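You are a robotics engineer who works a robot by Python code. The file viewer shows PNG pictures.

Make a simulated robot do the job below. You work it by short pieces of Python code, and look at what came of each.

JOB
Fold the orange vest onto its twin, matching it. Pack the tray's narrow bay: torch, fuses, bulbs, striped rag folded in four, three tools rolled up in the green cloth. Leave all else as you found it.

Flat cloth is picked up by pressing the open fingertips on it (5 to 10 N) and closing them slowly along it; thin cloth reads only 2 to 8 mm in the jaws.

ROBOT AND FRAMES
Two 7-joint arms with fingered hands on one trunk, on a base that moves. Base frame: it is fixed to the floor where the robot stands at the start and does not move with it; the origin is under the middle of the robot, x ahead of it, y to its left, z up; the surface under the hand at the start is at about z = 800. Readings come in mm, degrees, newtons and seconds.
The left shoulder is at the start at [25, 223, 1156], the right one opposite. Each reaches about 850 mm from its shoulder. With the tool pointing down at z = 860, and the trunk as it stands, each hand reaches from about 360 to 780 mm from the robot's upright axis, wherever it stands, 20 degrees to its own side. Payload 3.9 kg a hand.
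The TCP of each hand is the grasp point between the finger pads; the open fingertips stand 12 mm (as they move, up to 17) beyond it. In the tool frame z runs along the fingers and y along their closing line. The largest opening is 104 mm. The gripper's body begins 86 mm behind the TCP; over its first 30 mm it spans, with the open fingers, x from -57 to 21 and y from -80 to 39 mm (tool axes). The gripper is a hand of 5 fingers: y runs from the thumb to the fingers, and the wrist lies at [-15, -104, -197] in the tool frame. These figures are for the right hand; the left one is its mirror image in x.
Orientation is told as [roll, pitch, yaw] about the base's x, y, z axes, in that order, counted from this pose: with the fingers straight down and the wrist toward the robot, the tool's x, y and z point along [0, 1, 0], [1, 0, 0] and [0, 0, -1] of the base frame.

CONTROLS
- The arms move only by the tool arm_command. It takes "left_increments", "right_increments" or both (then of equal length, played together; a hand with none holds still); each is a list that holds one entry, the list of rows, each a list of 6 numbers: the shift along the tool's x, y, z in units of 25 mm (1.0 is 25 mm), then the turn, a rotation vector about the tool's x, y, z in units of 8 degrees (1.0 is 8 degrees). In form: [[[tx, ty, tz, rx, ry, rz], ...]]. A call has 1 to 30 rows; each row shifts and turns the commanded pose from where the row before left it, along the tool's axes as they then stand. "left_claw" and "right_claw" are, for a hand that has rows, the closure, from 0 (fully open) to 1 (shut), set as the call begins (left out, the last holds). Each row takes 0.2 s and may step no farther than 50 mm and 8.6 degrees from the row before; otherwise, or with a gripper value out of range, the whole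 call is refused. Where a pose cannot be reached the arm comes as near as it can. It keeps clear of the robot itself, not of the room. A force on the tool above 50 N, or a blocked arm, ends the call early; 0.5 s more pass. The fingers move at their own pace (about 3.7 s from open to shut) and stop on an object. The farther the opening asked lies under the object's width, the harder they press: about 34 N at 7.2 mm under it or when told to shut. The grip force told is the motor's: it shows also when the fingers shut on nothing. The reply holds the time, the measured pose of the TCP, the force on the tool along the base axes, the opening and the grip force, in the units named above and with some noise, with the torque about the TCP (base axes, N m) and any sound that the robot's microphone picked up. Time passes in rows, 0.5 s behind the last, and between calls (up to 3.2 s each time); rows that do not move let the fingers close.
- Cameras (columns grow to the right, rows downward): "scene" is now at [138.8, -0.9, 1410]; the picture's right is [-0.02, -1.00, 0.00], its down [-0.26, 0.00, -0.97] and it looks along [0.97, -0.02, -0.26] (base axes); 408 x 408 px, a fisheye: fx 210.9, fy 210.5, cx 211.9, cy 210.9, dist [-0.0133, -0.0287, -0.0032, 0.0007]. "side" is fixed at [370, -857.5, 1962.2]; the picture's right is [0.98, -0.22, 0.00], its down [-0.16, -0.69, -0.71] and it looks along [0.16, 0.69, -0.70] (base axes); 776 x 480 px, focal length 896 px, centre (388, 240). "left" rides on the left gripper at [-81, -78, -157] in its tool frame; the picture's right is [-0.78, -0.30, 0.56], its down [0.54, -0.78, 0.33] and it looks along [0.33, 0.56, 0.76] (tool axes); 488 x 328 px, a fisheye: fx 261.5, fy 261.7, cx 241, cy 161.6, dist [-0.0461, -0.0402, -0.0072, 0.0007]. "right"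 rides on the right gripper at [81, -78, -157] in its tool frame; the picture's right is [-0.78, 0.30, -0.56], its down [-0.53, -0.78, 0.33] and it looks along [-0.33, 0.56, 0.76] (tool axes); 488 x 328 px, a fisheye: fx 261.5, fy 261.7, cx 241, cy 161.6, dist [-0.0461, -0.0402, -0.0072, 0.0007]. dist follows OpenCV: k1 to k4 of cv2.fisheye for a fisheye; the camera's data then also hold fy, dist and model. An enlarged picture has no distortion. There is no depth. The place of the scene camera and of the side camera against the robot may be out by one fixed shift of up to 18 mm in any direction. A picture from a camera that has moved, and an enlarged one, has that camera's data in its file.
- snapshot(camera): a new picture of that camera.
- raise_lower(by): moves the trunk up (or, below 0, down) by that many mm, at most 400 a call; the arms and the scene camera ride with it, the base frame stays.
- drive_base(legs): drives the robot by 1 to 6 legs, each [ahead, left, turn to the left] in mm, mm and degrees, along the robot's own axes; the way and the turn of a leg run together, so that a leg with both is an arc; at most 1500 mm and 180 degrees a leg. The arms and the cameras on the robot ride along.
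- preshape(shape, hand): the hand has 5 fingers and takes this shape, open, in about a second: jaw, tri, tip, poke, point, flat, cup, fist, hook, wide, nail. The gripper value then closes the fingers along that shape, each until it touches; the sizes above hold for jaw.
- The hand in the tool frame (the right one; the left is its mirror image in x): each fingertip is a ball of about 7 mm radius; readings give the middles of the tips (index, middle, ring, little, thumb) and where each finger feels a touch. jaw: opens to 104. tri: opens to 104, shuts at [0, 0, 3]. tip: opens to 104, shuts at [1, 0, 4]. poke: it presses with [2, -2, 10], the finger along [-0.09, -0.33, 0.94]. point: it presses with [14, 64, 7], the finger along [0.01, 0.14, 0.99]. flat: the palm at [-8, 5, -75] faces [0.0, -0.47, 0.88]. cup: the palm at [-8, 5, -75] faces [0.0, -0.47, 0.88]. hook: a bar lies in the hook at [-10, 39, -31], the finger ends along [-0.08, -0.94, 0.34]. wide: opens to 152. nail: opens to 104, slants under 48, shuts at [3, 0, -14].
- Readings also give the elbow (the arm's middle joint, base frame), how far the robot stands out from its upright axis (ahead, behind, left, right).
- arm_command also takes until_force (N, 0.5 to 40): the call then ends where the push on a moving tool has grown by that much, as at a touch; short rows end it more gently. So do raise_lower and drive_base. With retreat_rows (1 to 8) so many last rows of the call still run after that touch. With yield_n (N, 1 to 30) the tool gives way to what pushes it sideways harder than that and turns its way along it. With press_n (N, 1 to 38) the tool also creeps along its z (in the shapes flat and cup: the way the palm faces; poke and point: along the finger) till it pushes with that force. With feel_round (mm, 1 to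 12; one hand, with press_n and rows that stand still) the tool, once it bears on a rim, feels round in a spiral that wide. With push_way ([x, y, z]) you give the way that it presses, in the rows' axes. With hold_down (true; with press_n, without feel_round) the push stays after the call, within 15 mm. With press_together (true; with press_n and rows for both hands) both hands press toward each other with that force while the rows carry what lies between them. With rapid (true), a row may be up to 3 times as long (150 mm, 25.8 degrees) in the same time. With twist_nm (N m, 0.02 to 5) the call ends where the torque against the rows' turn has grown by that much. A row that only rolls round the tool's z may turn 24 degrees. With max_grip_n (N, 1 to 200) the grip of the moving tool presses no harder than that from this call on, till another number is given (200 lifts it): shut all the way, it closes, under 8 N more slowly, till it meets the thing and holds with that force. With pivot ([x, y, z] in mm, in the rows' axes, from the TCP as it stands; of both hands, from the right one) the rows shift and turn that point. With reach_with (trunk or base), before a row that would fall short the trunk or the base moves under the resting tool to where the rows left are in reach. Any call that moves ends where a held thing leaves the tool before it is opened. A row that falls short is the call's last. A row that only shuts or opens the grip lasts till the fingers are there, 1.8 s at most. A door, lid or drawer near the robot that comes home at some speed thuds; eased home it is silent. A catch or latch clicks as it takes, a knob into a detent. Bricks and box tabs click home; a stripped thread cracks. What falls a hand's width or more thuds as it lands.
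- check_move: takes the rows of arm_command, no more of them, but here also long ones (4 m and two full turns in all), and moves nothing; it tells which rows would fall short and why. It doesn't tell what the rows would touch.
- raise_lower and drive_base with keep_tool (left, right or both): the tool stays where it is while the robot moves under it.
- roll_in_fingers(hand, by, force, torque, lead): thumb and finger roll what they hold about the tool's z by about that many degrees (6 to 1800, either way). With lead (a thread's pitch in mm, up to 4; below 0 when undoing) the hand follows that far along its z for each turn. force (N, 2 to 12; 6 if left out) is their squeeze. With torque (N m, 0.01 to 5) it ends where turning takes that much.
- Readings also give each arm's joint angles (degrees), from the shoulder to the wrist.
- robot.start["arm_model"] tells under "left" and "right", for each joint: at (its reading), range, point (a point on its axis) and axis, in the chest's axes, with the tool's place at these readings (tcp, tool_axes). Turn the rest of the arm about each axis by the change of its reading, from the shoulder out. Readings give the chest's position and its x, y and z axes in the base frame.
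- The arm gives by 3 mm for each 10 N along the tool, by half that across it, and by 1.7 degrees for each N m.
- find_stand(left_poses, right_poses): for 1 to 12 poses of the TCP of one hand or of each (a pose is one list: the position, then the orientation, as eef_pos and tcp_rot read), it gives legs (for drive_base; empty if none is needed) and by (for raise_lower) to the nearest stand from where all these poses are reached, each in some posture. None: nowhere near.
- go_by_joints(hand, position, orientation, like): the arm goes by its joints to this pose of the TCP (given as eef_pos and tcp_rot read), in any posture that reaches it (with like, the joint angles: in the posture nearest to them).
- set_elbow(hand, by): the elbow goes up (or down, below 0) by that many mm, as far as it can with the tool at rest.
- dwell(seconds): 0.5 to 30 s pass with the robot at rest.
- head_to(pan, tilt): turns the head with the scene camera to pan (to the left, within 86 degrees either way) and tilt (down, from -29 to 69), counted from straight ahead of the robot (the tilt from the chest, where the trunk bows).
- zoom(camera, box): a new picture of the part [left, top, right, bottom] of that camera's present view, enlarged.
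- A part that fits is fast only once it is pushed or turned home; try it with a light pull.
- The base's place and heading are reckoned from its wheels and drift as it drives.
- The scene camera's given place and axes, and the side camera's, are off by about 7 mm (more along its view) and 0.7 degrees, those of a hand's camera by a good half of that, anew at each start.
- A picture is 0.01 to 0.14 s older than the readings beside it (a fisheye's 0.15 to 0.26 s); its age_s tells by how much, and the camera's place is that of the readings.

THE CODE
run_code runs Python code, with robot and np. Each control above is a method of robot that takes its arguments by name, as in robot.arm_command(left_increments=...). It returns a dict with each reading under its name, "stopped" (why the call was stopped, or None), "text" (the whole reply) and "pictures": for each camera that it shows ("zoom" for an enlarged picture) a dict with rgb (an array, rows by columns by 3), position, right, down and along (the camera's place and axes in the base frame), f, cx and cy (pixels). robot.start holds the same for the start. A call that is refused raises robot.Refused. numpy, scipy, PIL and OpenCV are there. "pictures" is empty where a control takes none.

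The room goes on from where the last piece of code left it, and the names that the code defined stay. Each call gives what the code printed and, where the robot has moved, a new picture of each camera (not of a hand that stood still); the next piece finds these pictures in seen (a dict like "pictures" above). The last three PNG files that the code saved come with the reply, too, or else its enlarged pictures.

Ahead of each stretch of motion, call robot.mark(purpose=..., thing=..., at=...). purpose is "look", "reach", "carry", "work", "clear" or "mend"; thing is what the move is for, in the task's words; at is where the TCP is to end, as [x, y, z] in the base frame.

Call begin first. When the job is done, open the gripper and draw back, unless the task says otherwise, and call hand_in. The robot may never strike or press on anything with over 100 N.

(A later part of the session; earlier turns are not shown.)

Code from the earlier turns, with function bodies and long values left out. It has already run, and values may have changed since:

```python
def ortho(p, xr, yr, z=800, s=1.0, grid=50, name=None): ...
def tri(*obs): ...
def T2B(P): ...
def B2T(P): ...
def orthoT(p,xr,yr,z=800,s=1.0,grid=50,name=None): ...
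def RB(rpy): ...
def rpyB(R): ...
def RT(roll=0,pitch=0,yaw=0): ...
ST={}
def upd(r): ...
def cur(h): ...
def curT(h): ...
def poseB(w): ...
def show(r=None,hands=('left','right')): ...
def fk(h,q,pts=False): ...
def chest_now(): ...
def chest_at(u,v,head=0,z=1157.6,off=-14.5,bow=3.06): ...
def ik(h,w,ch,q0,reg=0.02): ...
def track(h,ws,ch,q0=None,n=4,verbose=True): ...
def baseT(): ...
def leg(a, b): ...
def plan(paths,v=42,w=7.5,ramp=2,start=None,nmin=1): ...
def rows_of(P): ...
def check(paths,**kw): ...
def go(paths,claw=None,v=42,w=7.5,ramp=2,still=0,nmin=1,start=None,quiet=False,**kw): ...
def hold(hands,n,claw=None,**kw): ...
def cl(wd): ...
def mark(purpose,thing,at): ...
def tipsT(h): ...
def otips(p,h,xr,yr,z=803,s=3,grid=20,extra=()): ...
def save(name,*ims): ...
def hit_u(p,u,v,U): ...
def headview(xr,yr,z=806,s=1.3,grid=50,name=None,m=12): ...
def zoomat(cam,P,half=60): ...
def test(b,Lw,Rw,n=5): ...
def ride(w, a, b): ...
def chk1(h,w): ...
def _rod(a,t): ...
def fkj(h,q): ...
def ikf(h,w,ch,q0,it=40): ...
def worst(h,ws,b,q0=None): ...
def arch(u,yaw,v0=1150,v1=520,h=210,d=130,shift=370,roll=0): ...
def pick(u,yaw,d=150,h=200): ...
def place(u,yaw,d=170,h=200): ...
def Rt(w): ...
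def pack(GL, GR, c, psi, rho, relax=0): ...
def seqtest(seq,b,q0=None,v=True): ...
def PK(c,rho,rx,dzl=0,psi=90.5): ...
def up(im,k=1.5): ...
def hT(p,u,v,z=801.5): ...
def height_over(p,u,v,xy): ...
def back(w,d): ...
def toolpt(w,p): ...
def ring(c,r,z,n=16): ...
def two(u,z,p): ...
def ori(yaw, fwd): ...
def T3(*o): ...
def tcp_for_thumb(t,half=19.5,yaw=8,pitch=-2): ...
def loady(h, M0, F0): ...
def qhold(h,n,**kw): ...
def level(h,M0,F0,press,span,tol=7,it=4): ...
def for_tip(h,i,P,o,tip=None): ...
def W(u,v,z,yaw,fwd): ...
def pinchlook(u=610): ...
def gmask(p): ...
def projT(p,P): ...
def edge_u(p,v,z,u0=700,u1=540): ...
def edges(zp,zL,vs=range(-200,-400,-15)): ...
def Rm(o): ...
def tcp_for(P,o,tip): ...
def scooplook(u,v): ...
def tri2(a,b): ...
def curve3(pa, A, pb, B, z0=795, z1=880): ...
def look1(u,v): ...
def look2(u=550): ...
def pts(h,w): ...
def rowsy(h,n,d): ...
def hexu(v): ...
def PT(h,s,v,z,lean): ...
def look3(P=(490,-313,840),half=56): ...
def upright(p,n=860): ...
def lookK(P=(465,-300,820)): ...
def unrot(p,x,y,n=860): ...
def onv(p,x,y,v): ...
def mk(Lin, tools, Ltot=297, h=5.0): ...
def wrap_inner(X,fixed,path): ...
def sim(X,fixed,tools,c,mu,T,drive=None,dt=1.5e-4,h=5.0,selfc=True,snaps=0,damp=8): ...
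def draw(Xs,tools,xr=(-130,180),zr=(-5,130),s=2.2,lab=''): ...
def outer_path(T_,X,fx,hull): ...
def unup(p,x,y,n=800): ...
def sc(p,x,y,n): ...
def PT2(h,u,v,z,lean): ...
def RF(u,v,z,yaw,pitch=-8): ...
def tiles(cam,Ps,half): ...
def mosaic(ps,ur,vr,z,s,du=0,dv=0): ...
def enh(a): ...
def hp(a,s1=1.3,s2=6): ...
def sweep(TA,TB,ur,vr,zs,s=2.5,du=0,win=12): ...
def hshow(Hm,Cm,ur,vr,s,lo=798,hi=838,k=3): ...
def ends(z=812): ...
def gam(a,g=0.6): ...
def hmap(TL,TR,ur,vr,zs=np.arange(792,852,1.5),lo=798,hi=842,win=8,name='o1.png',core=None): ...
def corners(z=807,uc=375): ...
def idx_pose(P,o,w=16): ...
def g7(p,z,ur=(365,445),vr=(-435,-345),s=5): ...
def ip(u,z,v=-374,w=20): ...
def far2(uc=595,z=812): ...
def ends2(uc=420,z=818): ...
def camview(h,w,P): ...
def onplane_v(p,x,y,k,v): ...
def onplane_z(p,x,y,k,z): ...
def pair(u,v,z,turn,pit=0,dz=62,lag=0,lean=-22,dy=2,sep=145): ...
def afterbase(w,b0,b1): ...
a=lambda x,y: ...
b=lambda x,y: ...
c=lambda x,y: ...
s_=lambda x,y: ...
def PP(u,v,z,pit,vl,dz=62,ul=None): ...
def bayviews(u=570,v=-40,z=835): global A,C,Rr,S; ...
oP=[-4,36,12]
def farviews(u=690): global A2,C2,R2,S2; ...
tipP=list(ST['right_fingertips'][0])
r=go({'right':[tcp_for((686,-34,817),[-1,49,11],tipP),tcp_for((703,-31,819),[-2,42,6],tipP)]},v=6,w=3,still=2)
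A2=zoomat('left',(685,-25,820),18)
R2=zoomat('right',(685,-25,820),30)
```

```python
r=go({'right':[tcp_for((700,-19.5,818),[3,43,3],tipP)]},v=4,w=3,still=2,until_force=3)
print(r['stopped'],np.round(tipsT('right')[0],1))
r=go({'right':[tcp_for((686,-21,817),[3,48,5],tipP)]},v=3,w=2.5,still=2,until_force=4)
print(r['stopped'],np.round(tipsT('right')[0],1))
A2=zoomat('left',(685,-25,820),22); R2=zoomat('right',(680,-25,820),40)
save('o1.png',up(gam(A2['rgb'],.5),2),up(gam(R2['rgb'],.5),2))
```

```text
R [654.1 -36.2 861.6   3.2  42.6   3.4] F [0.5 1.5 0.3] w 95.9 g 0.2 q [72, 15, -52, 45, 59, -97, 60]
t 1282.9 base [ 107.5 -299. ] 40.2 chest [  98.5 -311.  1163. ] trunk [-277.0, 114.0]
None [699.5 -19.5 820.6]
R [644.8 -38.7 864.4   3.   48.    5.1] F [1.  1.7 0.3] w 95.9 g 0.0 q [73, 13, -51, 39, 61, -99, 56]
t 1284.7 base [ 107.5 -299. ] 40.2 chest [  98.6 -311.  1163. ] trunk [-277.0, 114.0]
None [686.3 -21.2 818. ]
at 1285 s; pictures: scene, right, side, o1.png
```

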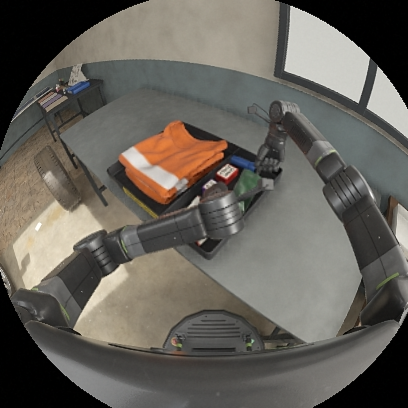

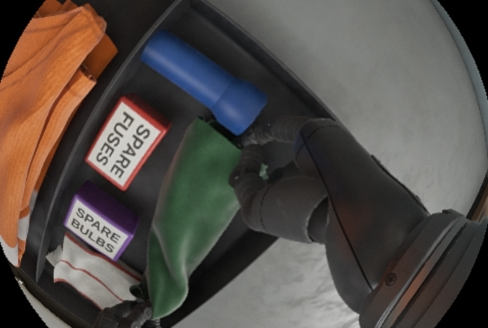

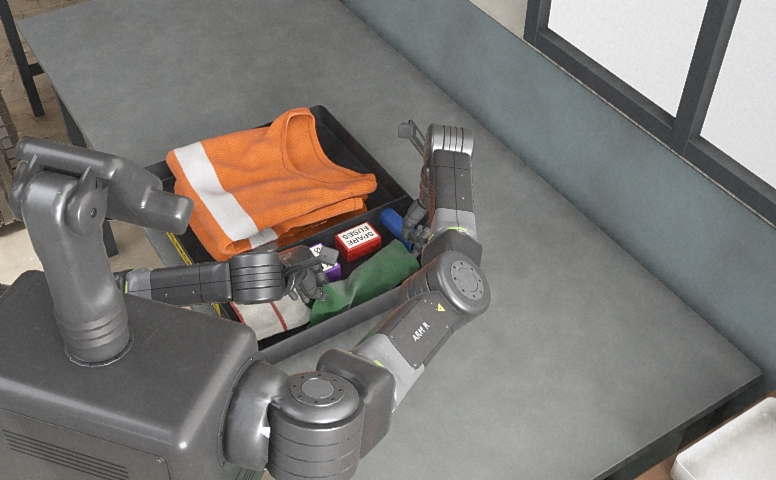

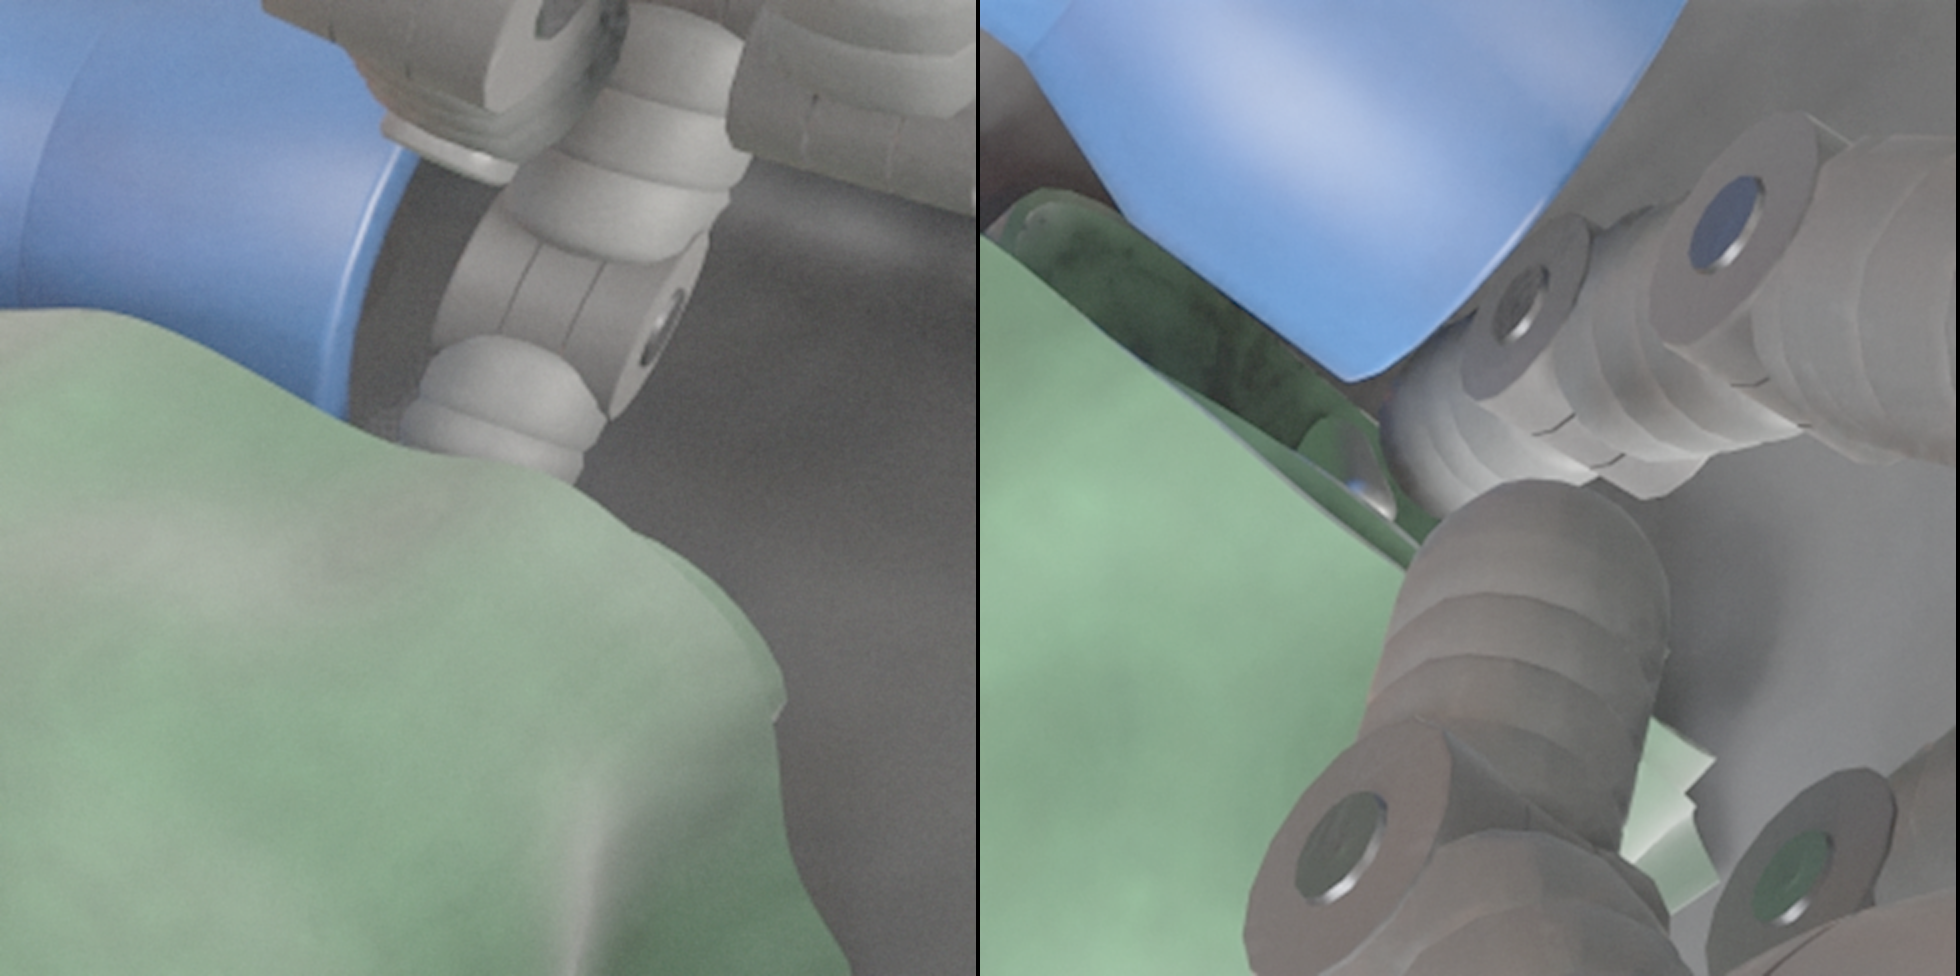

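```python
r=go({'right':[tcp_for((672,-23.5,815),[2,54,8],tipP)]},v=3,w=2.5,still=2,until_force=4)
print(r['stopped'],np.round(tipsT('right')[0],1))
mark('clear','tools in the roll',(680,-50,905))
r=go({'right':[tcp_for((688,-25,819),[2,51,8],tipP),tcp_for((700,-30,835),[2,50,9],tipP),tcp_for((704,-36,862),[2,52,10],tipP)]},v=8,w=3,still=2)
print(r['stopped'],np.round(tipsT('right')[0],1))
R2=zoomat('right',(672,-15,820),55); save('o1.png',up(gam(R2['rgb'],.45),2.4))
save('o3.png',gam(orthoT(zoomat('right',(600,-35,830),150),(450,740),(-100,60),z=830,s=4,grid=20),.55))
save('o2.png',up(gam(zoomat('left',(600,-35,825),90)['rgb'],.6),1.9),up(gam(zoomat('side',(590,-30,825),62)['rgb'],.6),1.3))
```

```text
R [637.6 -42.8 866.5   2.   54.1   7.9] F [0.9 1.7 0.2] w 95.9 g 0.1 q [76, 8, -50, 25, 63, -101, 46]
t 1286.3 base [ 107.5 -299. ] 40.2 chest [  98.6 -311.  1163. ] trunk [-277.0, 114.0]
None [672.8 -24.  815.6]
R [667.6 -57.  911.6   1.9  52.    9.8] F [0.7 2.  0.1] w 95.9 g 0.1 q [83, 8, -50, 19, 61, -103, 39]
t 1289.6 base [ 107.5 -299. ] 40.2 chest [  98.7 -311.  1163. ] trunk [-277.0, 114.0]
None [704.  -36.7 862.1]
at 1290 s; pictures: scene, right, side, o1.png, o3.png, o2.png
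```

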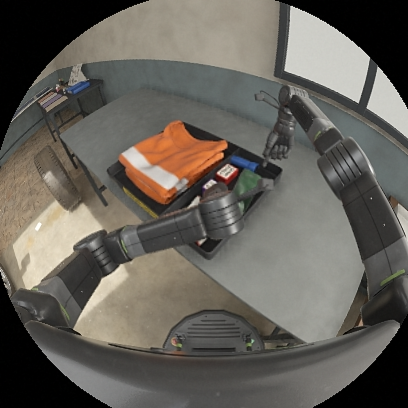

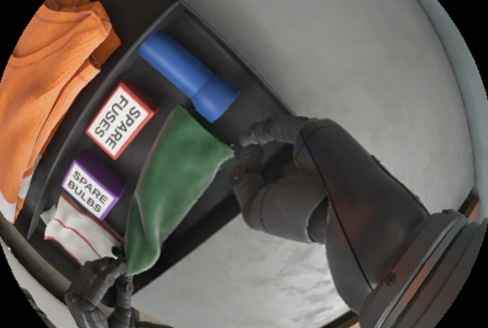

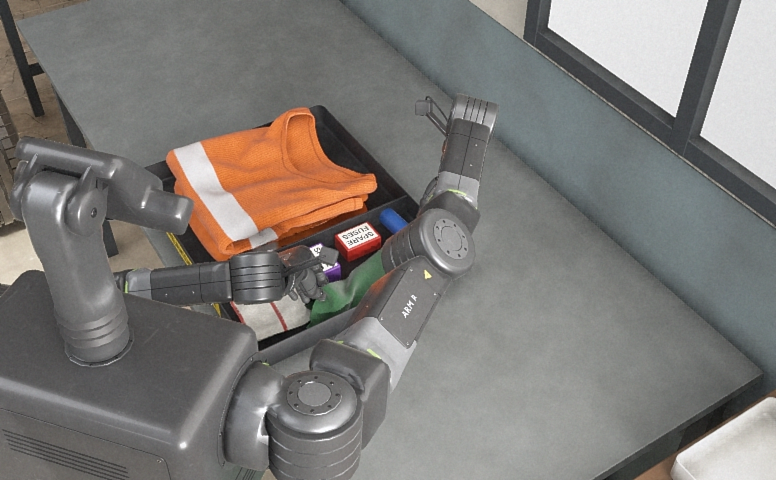

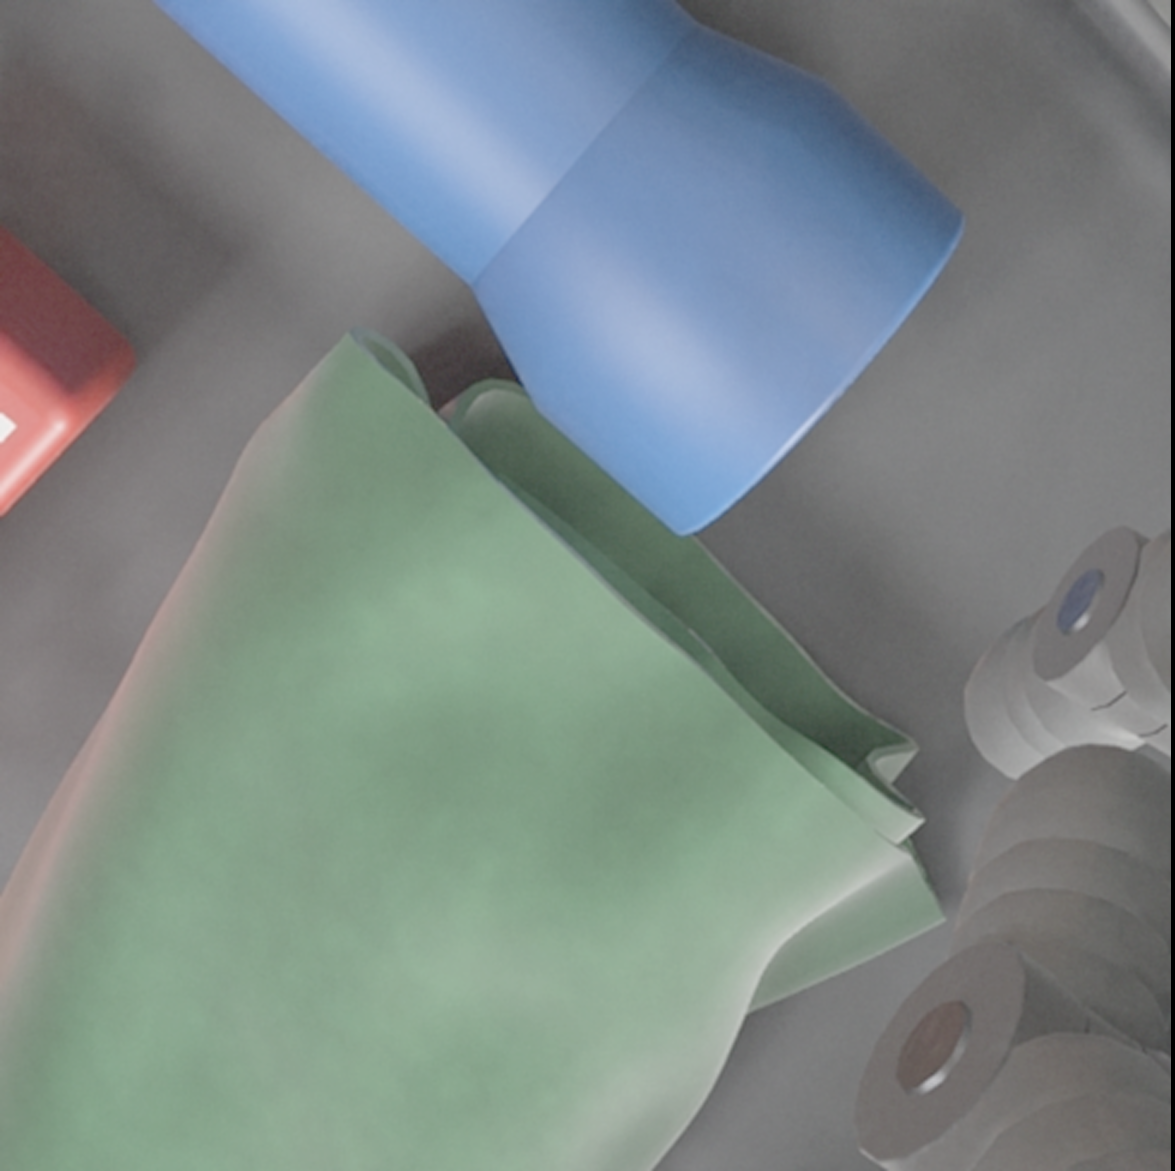

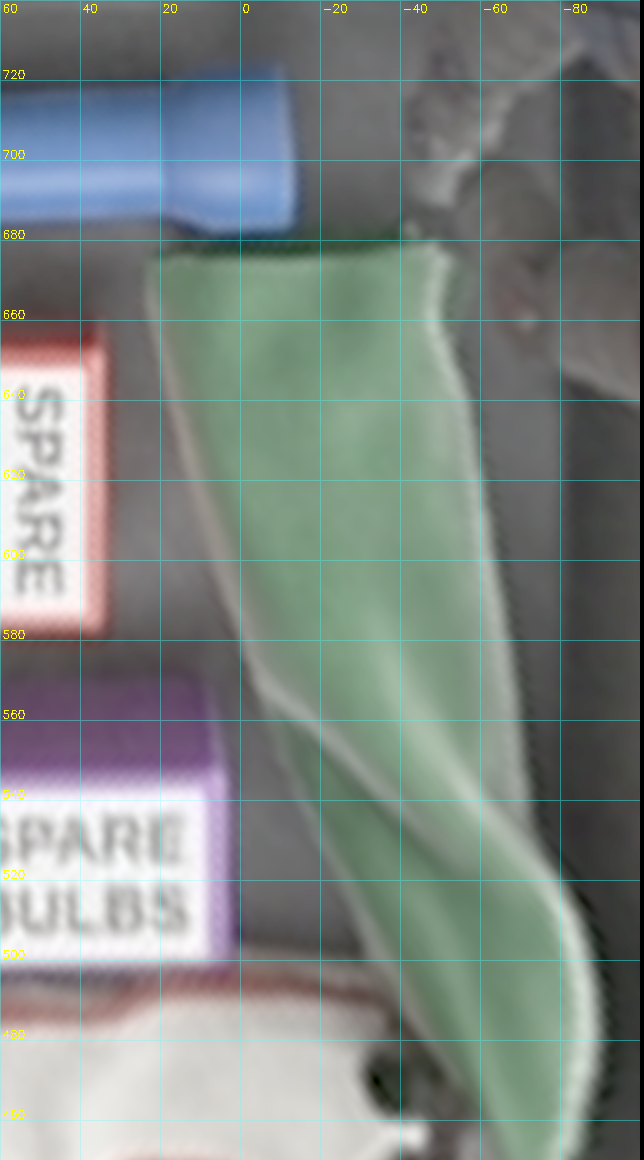

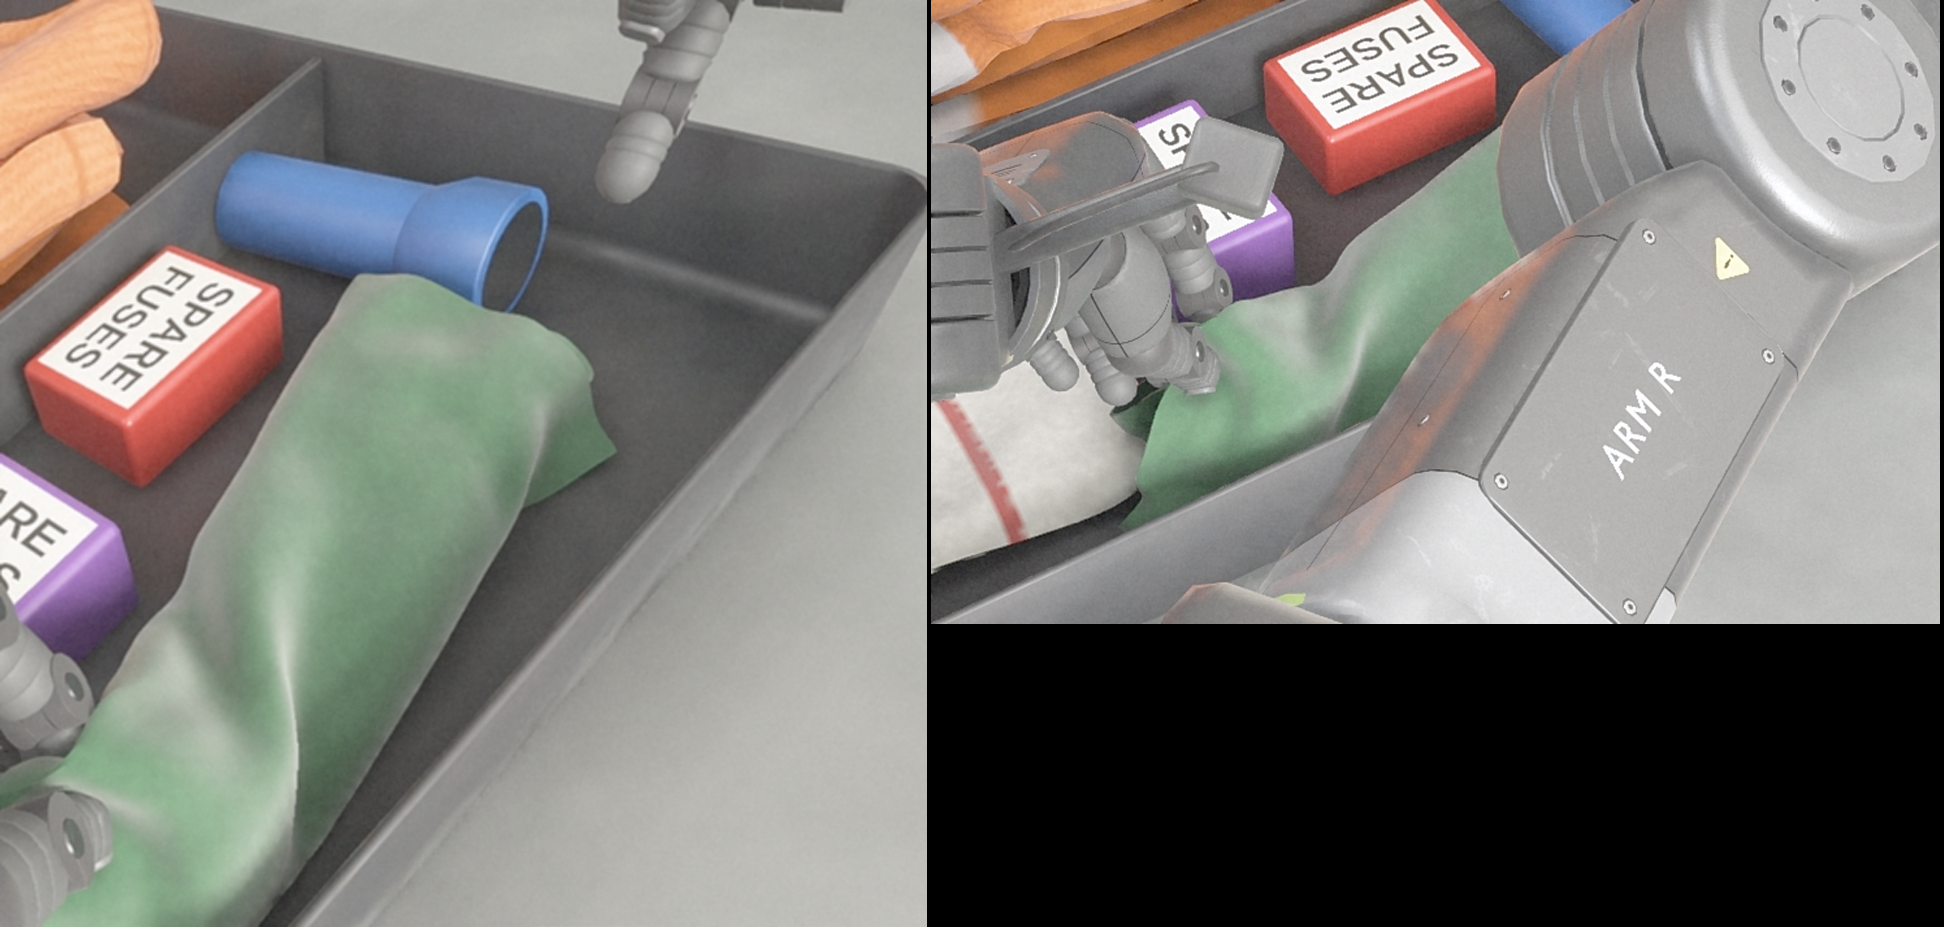

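```python
mark('clear','rolled-up tools',(455,-30,930))
wl=curT('left')
r=go({'left':[[482,-48,850,*wl[3:]],[479,-43,838,*wl[3:]]],'right':[[665,-90,945,3,35,30],[635,-150,965,5,12,55]]},v=24,still=2)
print(r['stopped'],np.round(tipsT('left'),1).tolist())
r=hold(['left'],3,claw={'left':cl(22)})
def nearviews(u=490):
    save('o1.png',up(gam(zoomat('left',(u+15,-50,825),110)['rgb'],.6),1.9),up(gam(zoomat('right',(u+40,-45,825),85)['rgb'],.6),1.9))
    save('o2.png',up(gam(zoomat('scene',(550,-30,825),50)['rgb'],.6),1.9),up(gam(zoomat('side',(540,-30,825),62)['rgb'],.6),1.4))
nearviews()
```

```text
L [478.9 -43.5 838.  -21.8  -2.8  64.1] F [-0.1  0.   0.7] w 0.9 g 34.0 q [46, 13, -71, 110, 4, -96, 103]
R [ 634.9 -150.3  965.1    5.2   12.1   55.2] F [0.  0.3 0.2] w 95.9 g 0.2 q [62, 46, -44, 102, 64, -92, 29]
t 1292.7 base [ 107.5 -299. ] 40.2 chest [  98.4 -312.  1162.9] trunk [-277.0, 114.0]
None [[491.8, -37.3, 837.5], [473.0, -35.0, 831.5], [456.3, -29.7, 827.2], [441.8, -20.1, 833.0], [478.8, -45.9, 837.0]]
L [479.  -43.6 838.  -21.8  -2.8  64.1] F [ 0.1 -0.   0.3] w 21.4 g 0.1 q [46, 13, -71, 110, 4, -96, 103]
t 1294.1 base [ 107.5 -299. ] 40.2 chest [  98.4 -312.  1162.9] trunk [-277.0, 114.0]
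at 1294 s; pictures: scene, right, left, side, o1.png, o2.png
```

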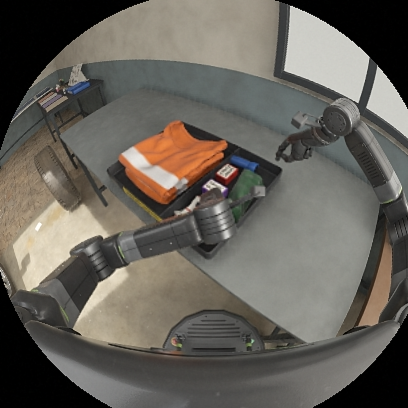

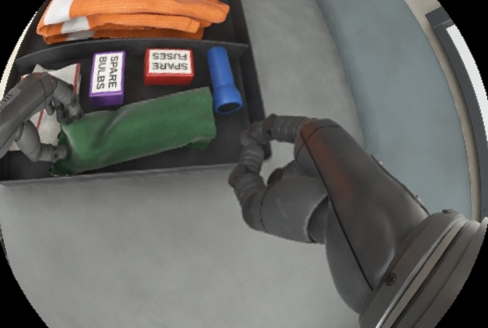

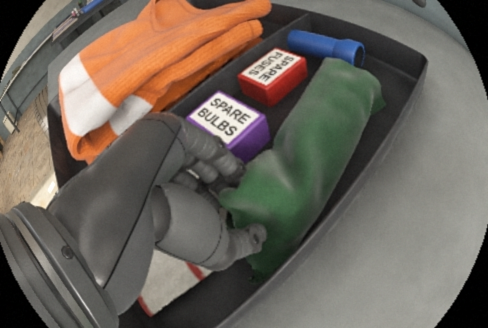

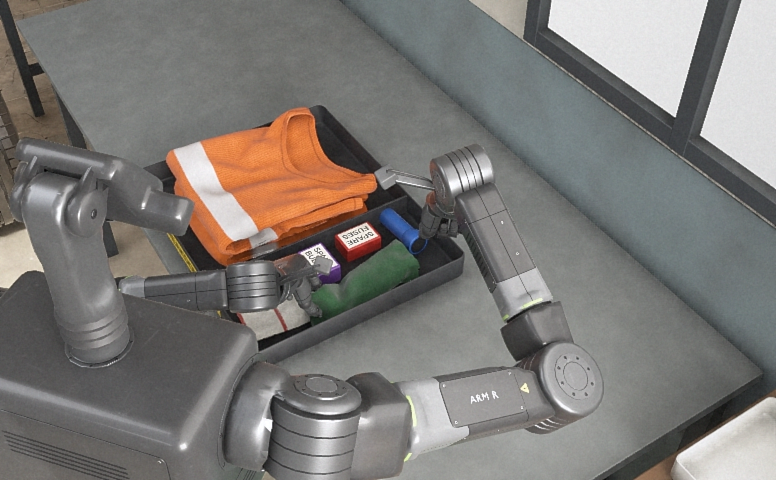

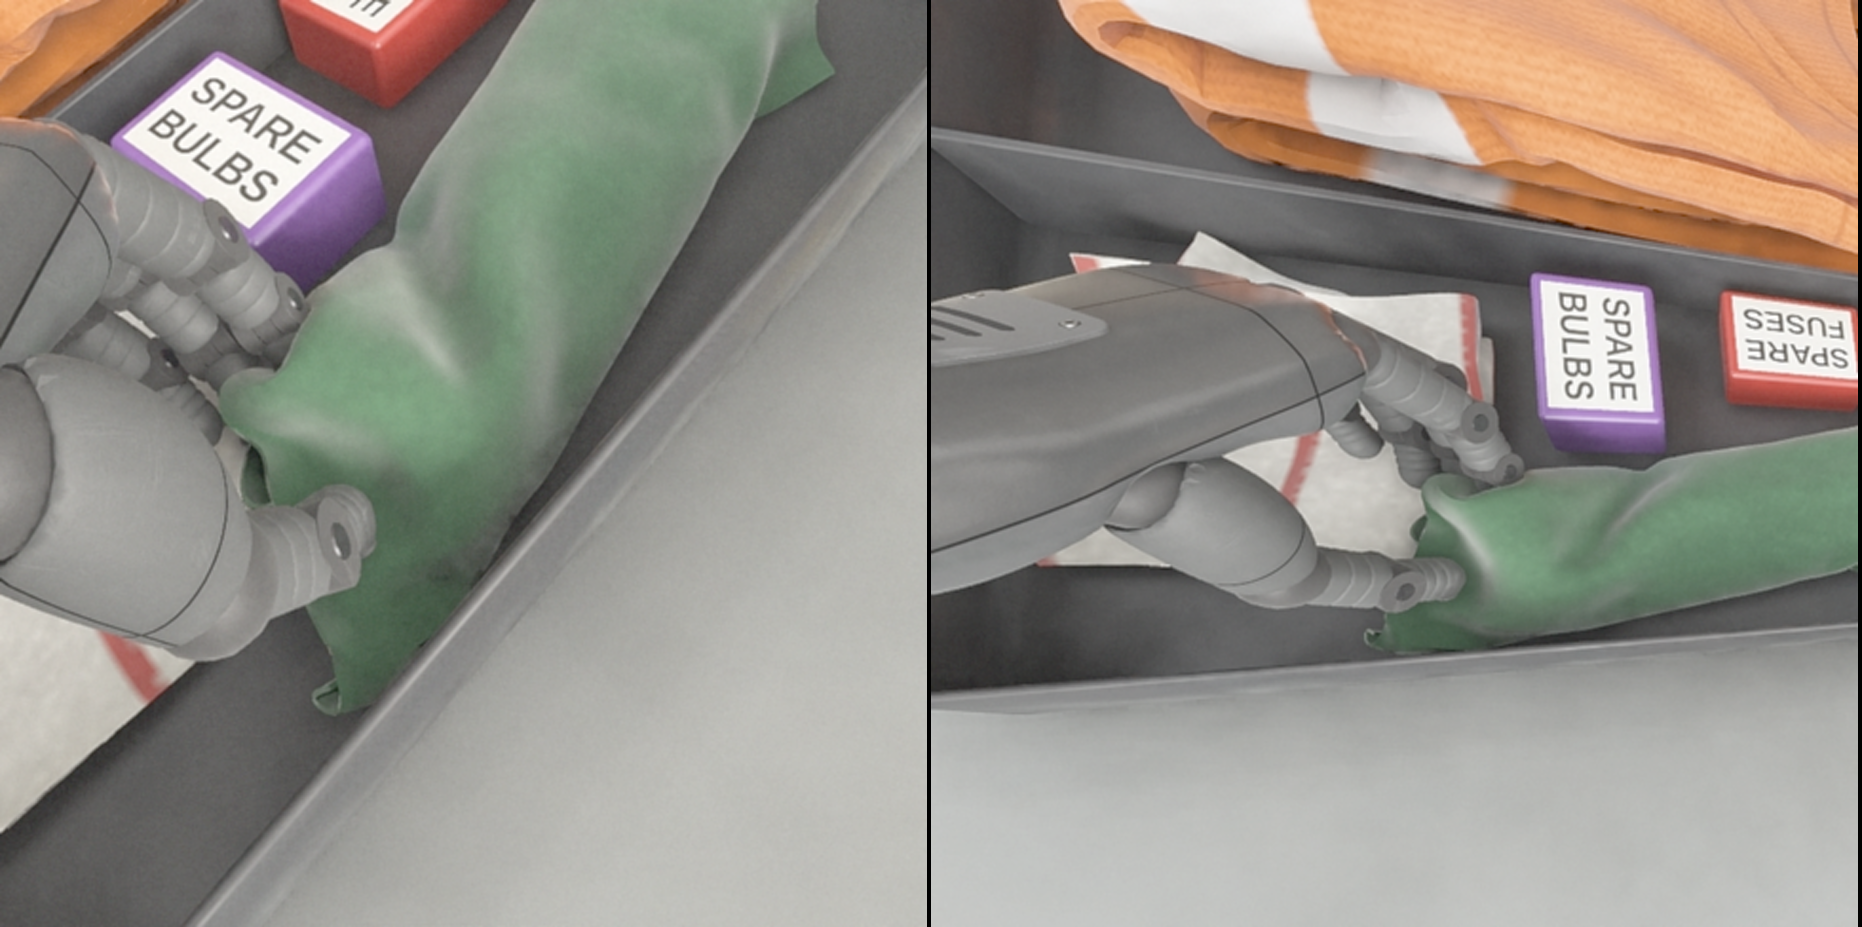

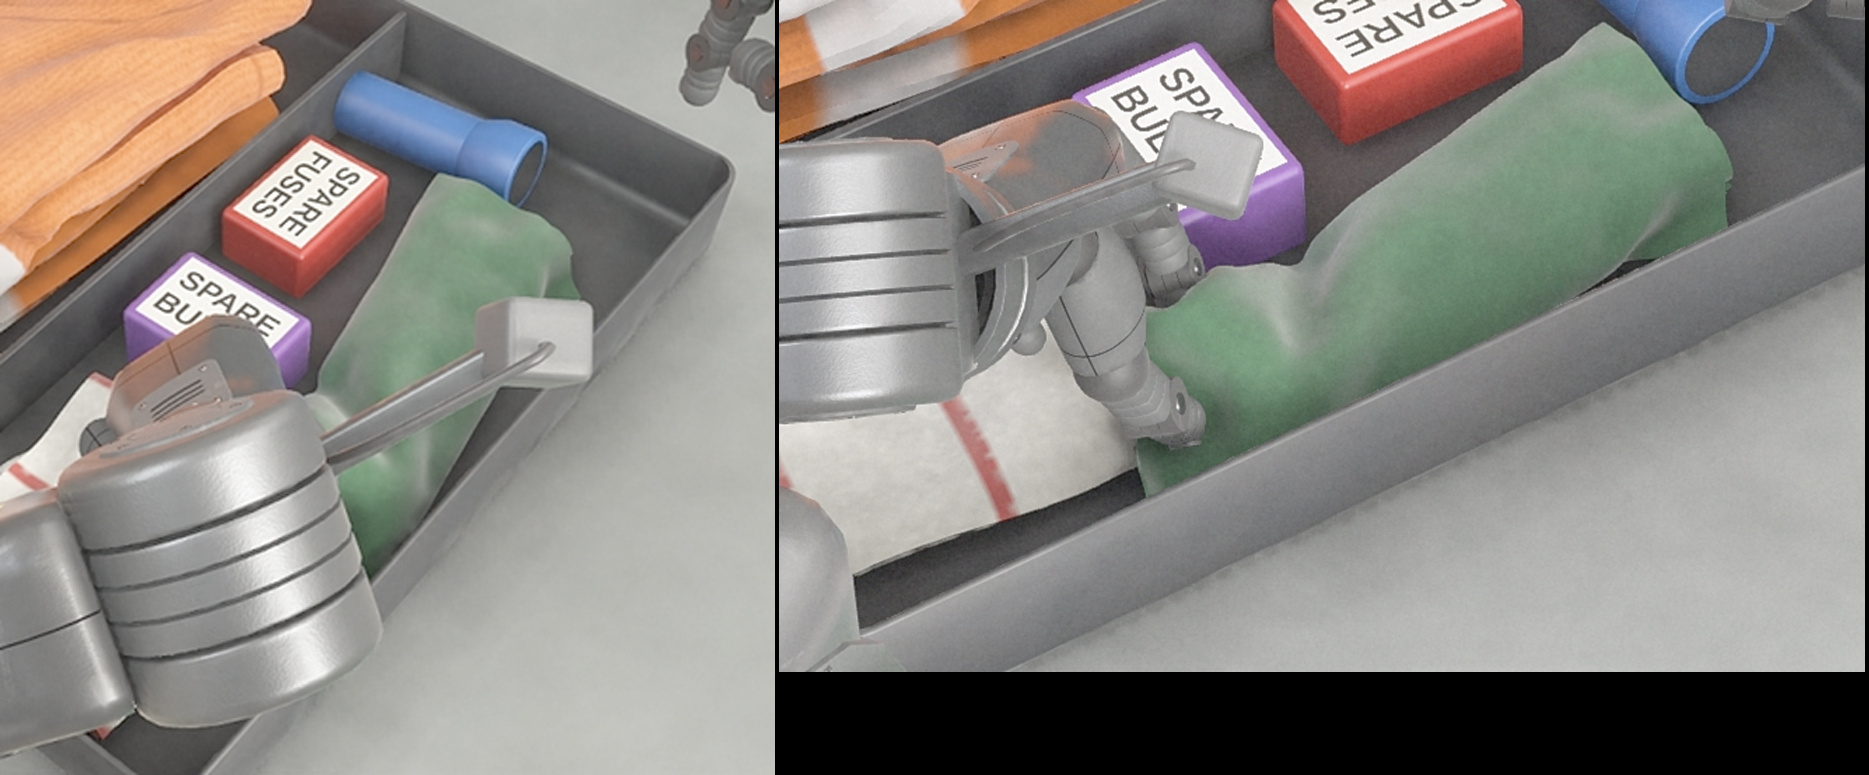

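```python
wl=curT('left')
wp=[[472,-38,848,*wl[3:]],[458,-25,885,-20,-3,56],[435,20,965,-12,-5,28]]
r=go({'left':wp},claw={'left':cl(36)},v=16,w=4,still=2)
print(r['stopped'])
nearviews()
Ps=[(u,-35,825) for u in (480,560,640)]
TL=tiles('left',Ps,45); TR=tiles('right',Ps,50)
zs_=np.arange(798,870,1.5); Cc=sweep(TL,TR,(440,700),(-95,35),zs_,s=2.0,du=0,win=8); Hm=zs_[Cc.argmax(0)]; Cm=Cc.max(0)
vs=list(range(25,-95,-10)); print(vs)
for u in range(685,445,-15): print(u,[int(Hm[int((700-u)*2),int((35-v)*2)]) if Cm[int((700-u)*2),int((35-v)*2)]>0.55 else 0 for v in vs])
save('o3.png',gam(orthoT(zoomat('right',(550,-20,830),130),(330,760),(-110,110),z=828,s=2.6,grid=20),.6),gam(orthoT(zoomat('left',(550,-20,830),140),(330,760),(-110,110),z=828,s=2.6,grid=20),.6),gam(orthoT(zoomat('scene',(530,0,830),70),(330,760),(-110,110),z=828,s=2.6,grid=20),.6))
```

```text
L [434.7  20.9 964.8 -12.3  -5.2  28. ] F [ 0.4 -0.3  0.4] w 34.5 g 0.2 q [62, 33, -58, 122, 41, -85, 64]
t 1297.2 base [ 107.5 -299. ] 40.2 chest [  98.2 -311.2 1161.7] trunk [-277.0, 114.0]
None
[25, 15, 5, -5, -15, -25, -35, -45, -55, -65, -75, -85]
685 [858, 828, 832, 832, 0, 0, 0, 0, 0, 0, 856, 0]
670 [825, 826, 832, 834, 832, 832, 834, 0, 868, 810, 0, 846]
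655 [819, 820, 834, 0, 0, 0, 0, 0, 820, 819, 0, 0]
640 [0, 820, 0, 834, 835, 835, 834, 0, 822, 822, 0, 0]
625 [0, 820, 0, 0, 834, 834, 0, 0, 0, 817, 0, 867]
610 [811, 817, 817, 0, 0, 0, 834, 0, 0, 817, 0, 0]
595 [0, 817, 817, 0, 0, 0, 0, 0, 0, 816, 814, 0]
580 [820, 0, 819, 0, 0, 0, 0, 0, 0, 0, 816, 840]
565 [0, 0, 0, 820, 0, 0, 0, 0, 0, 0, 816, 838]
550 [0, 838, 813, 0, 0, 0, 0, 0, 0, 0, 816, 835]
535 [0, 838, 841, 819, 0, 0, 0, 0, 0, 847, 843, 855]
520 [0, 0, 841, 0, 828, 0, 0, 0, 840, 849, 0, 849]
505 [0, 804, 0, 0, 832, 0, 0, 0, 0, 0, 864, 0]
490 [0, 0, 0, 0, 0, 0, 855, 0, 0, 841, 0, 0]
475 [0, 817, 817, 819, 0, 0, 0, 835, 0, 0, 0, 0]
460 [0, 0, 0, 0, 0, 0, 0, 0, 0, 0, 0, 0]
at 1297 s; pictures: scene, left, side, o1.png, o2.png, o3.png
```

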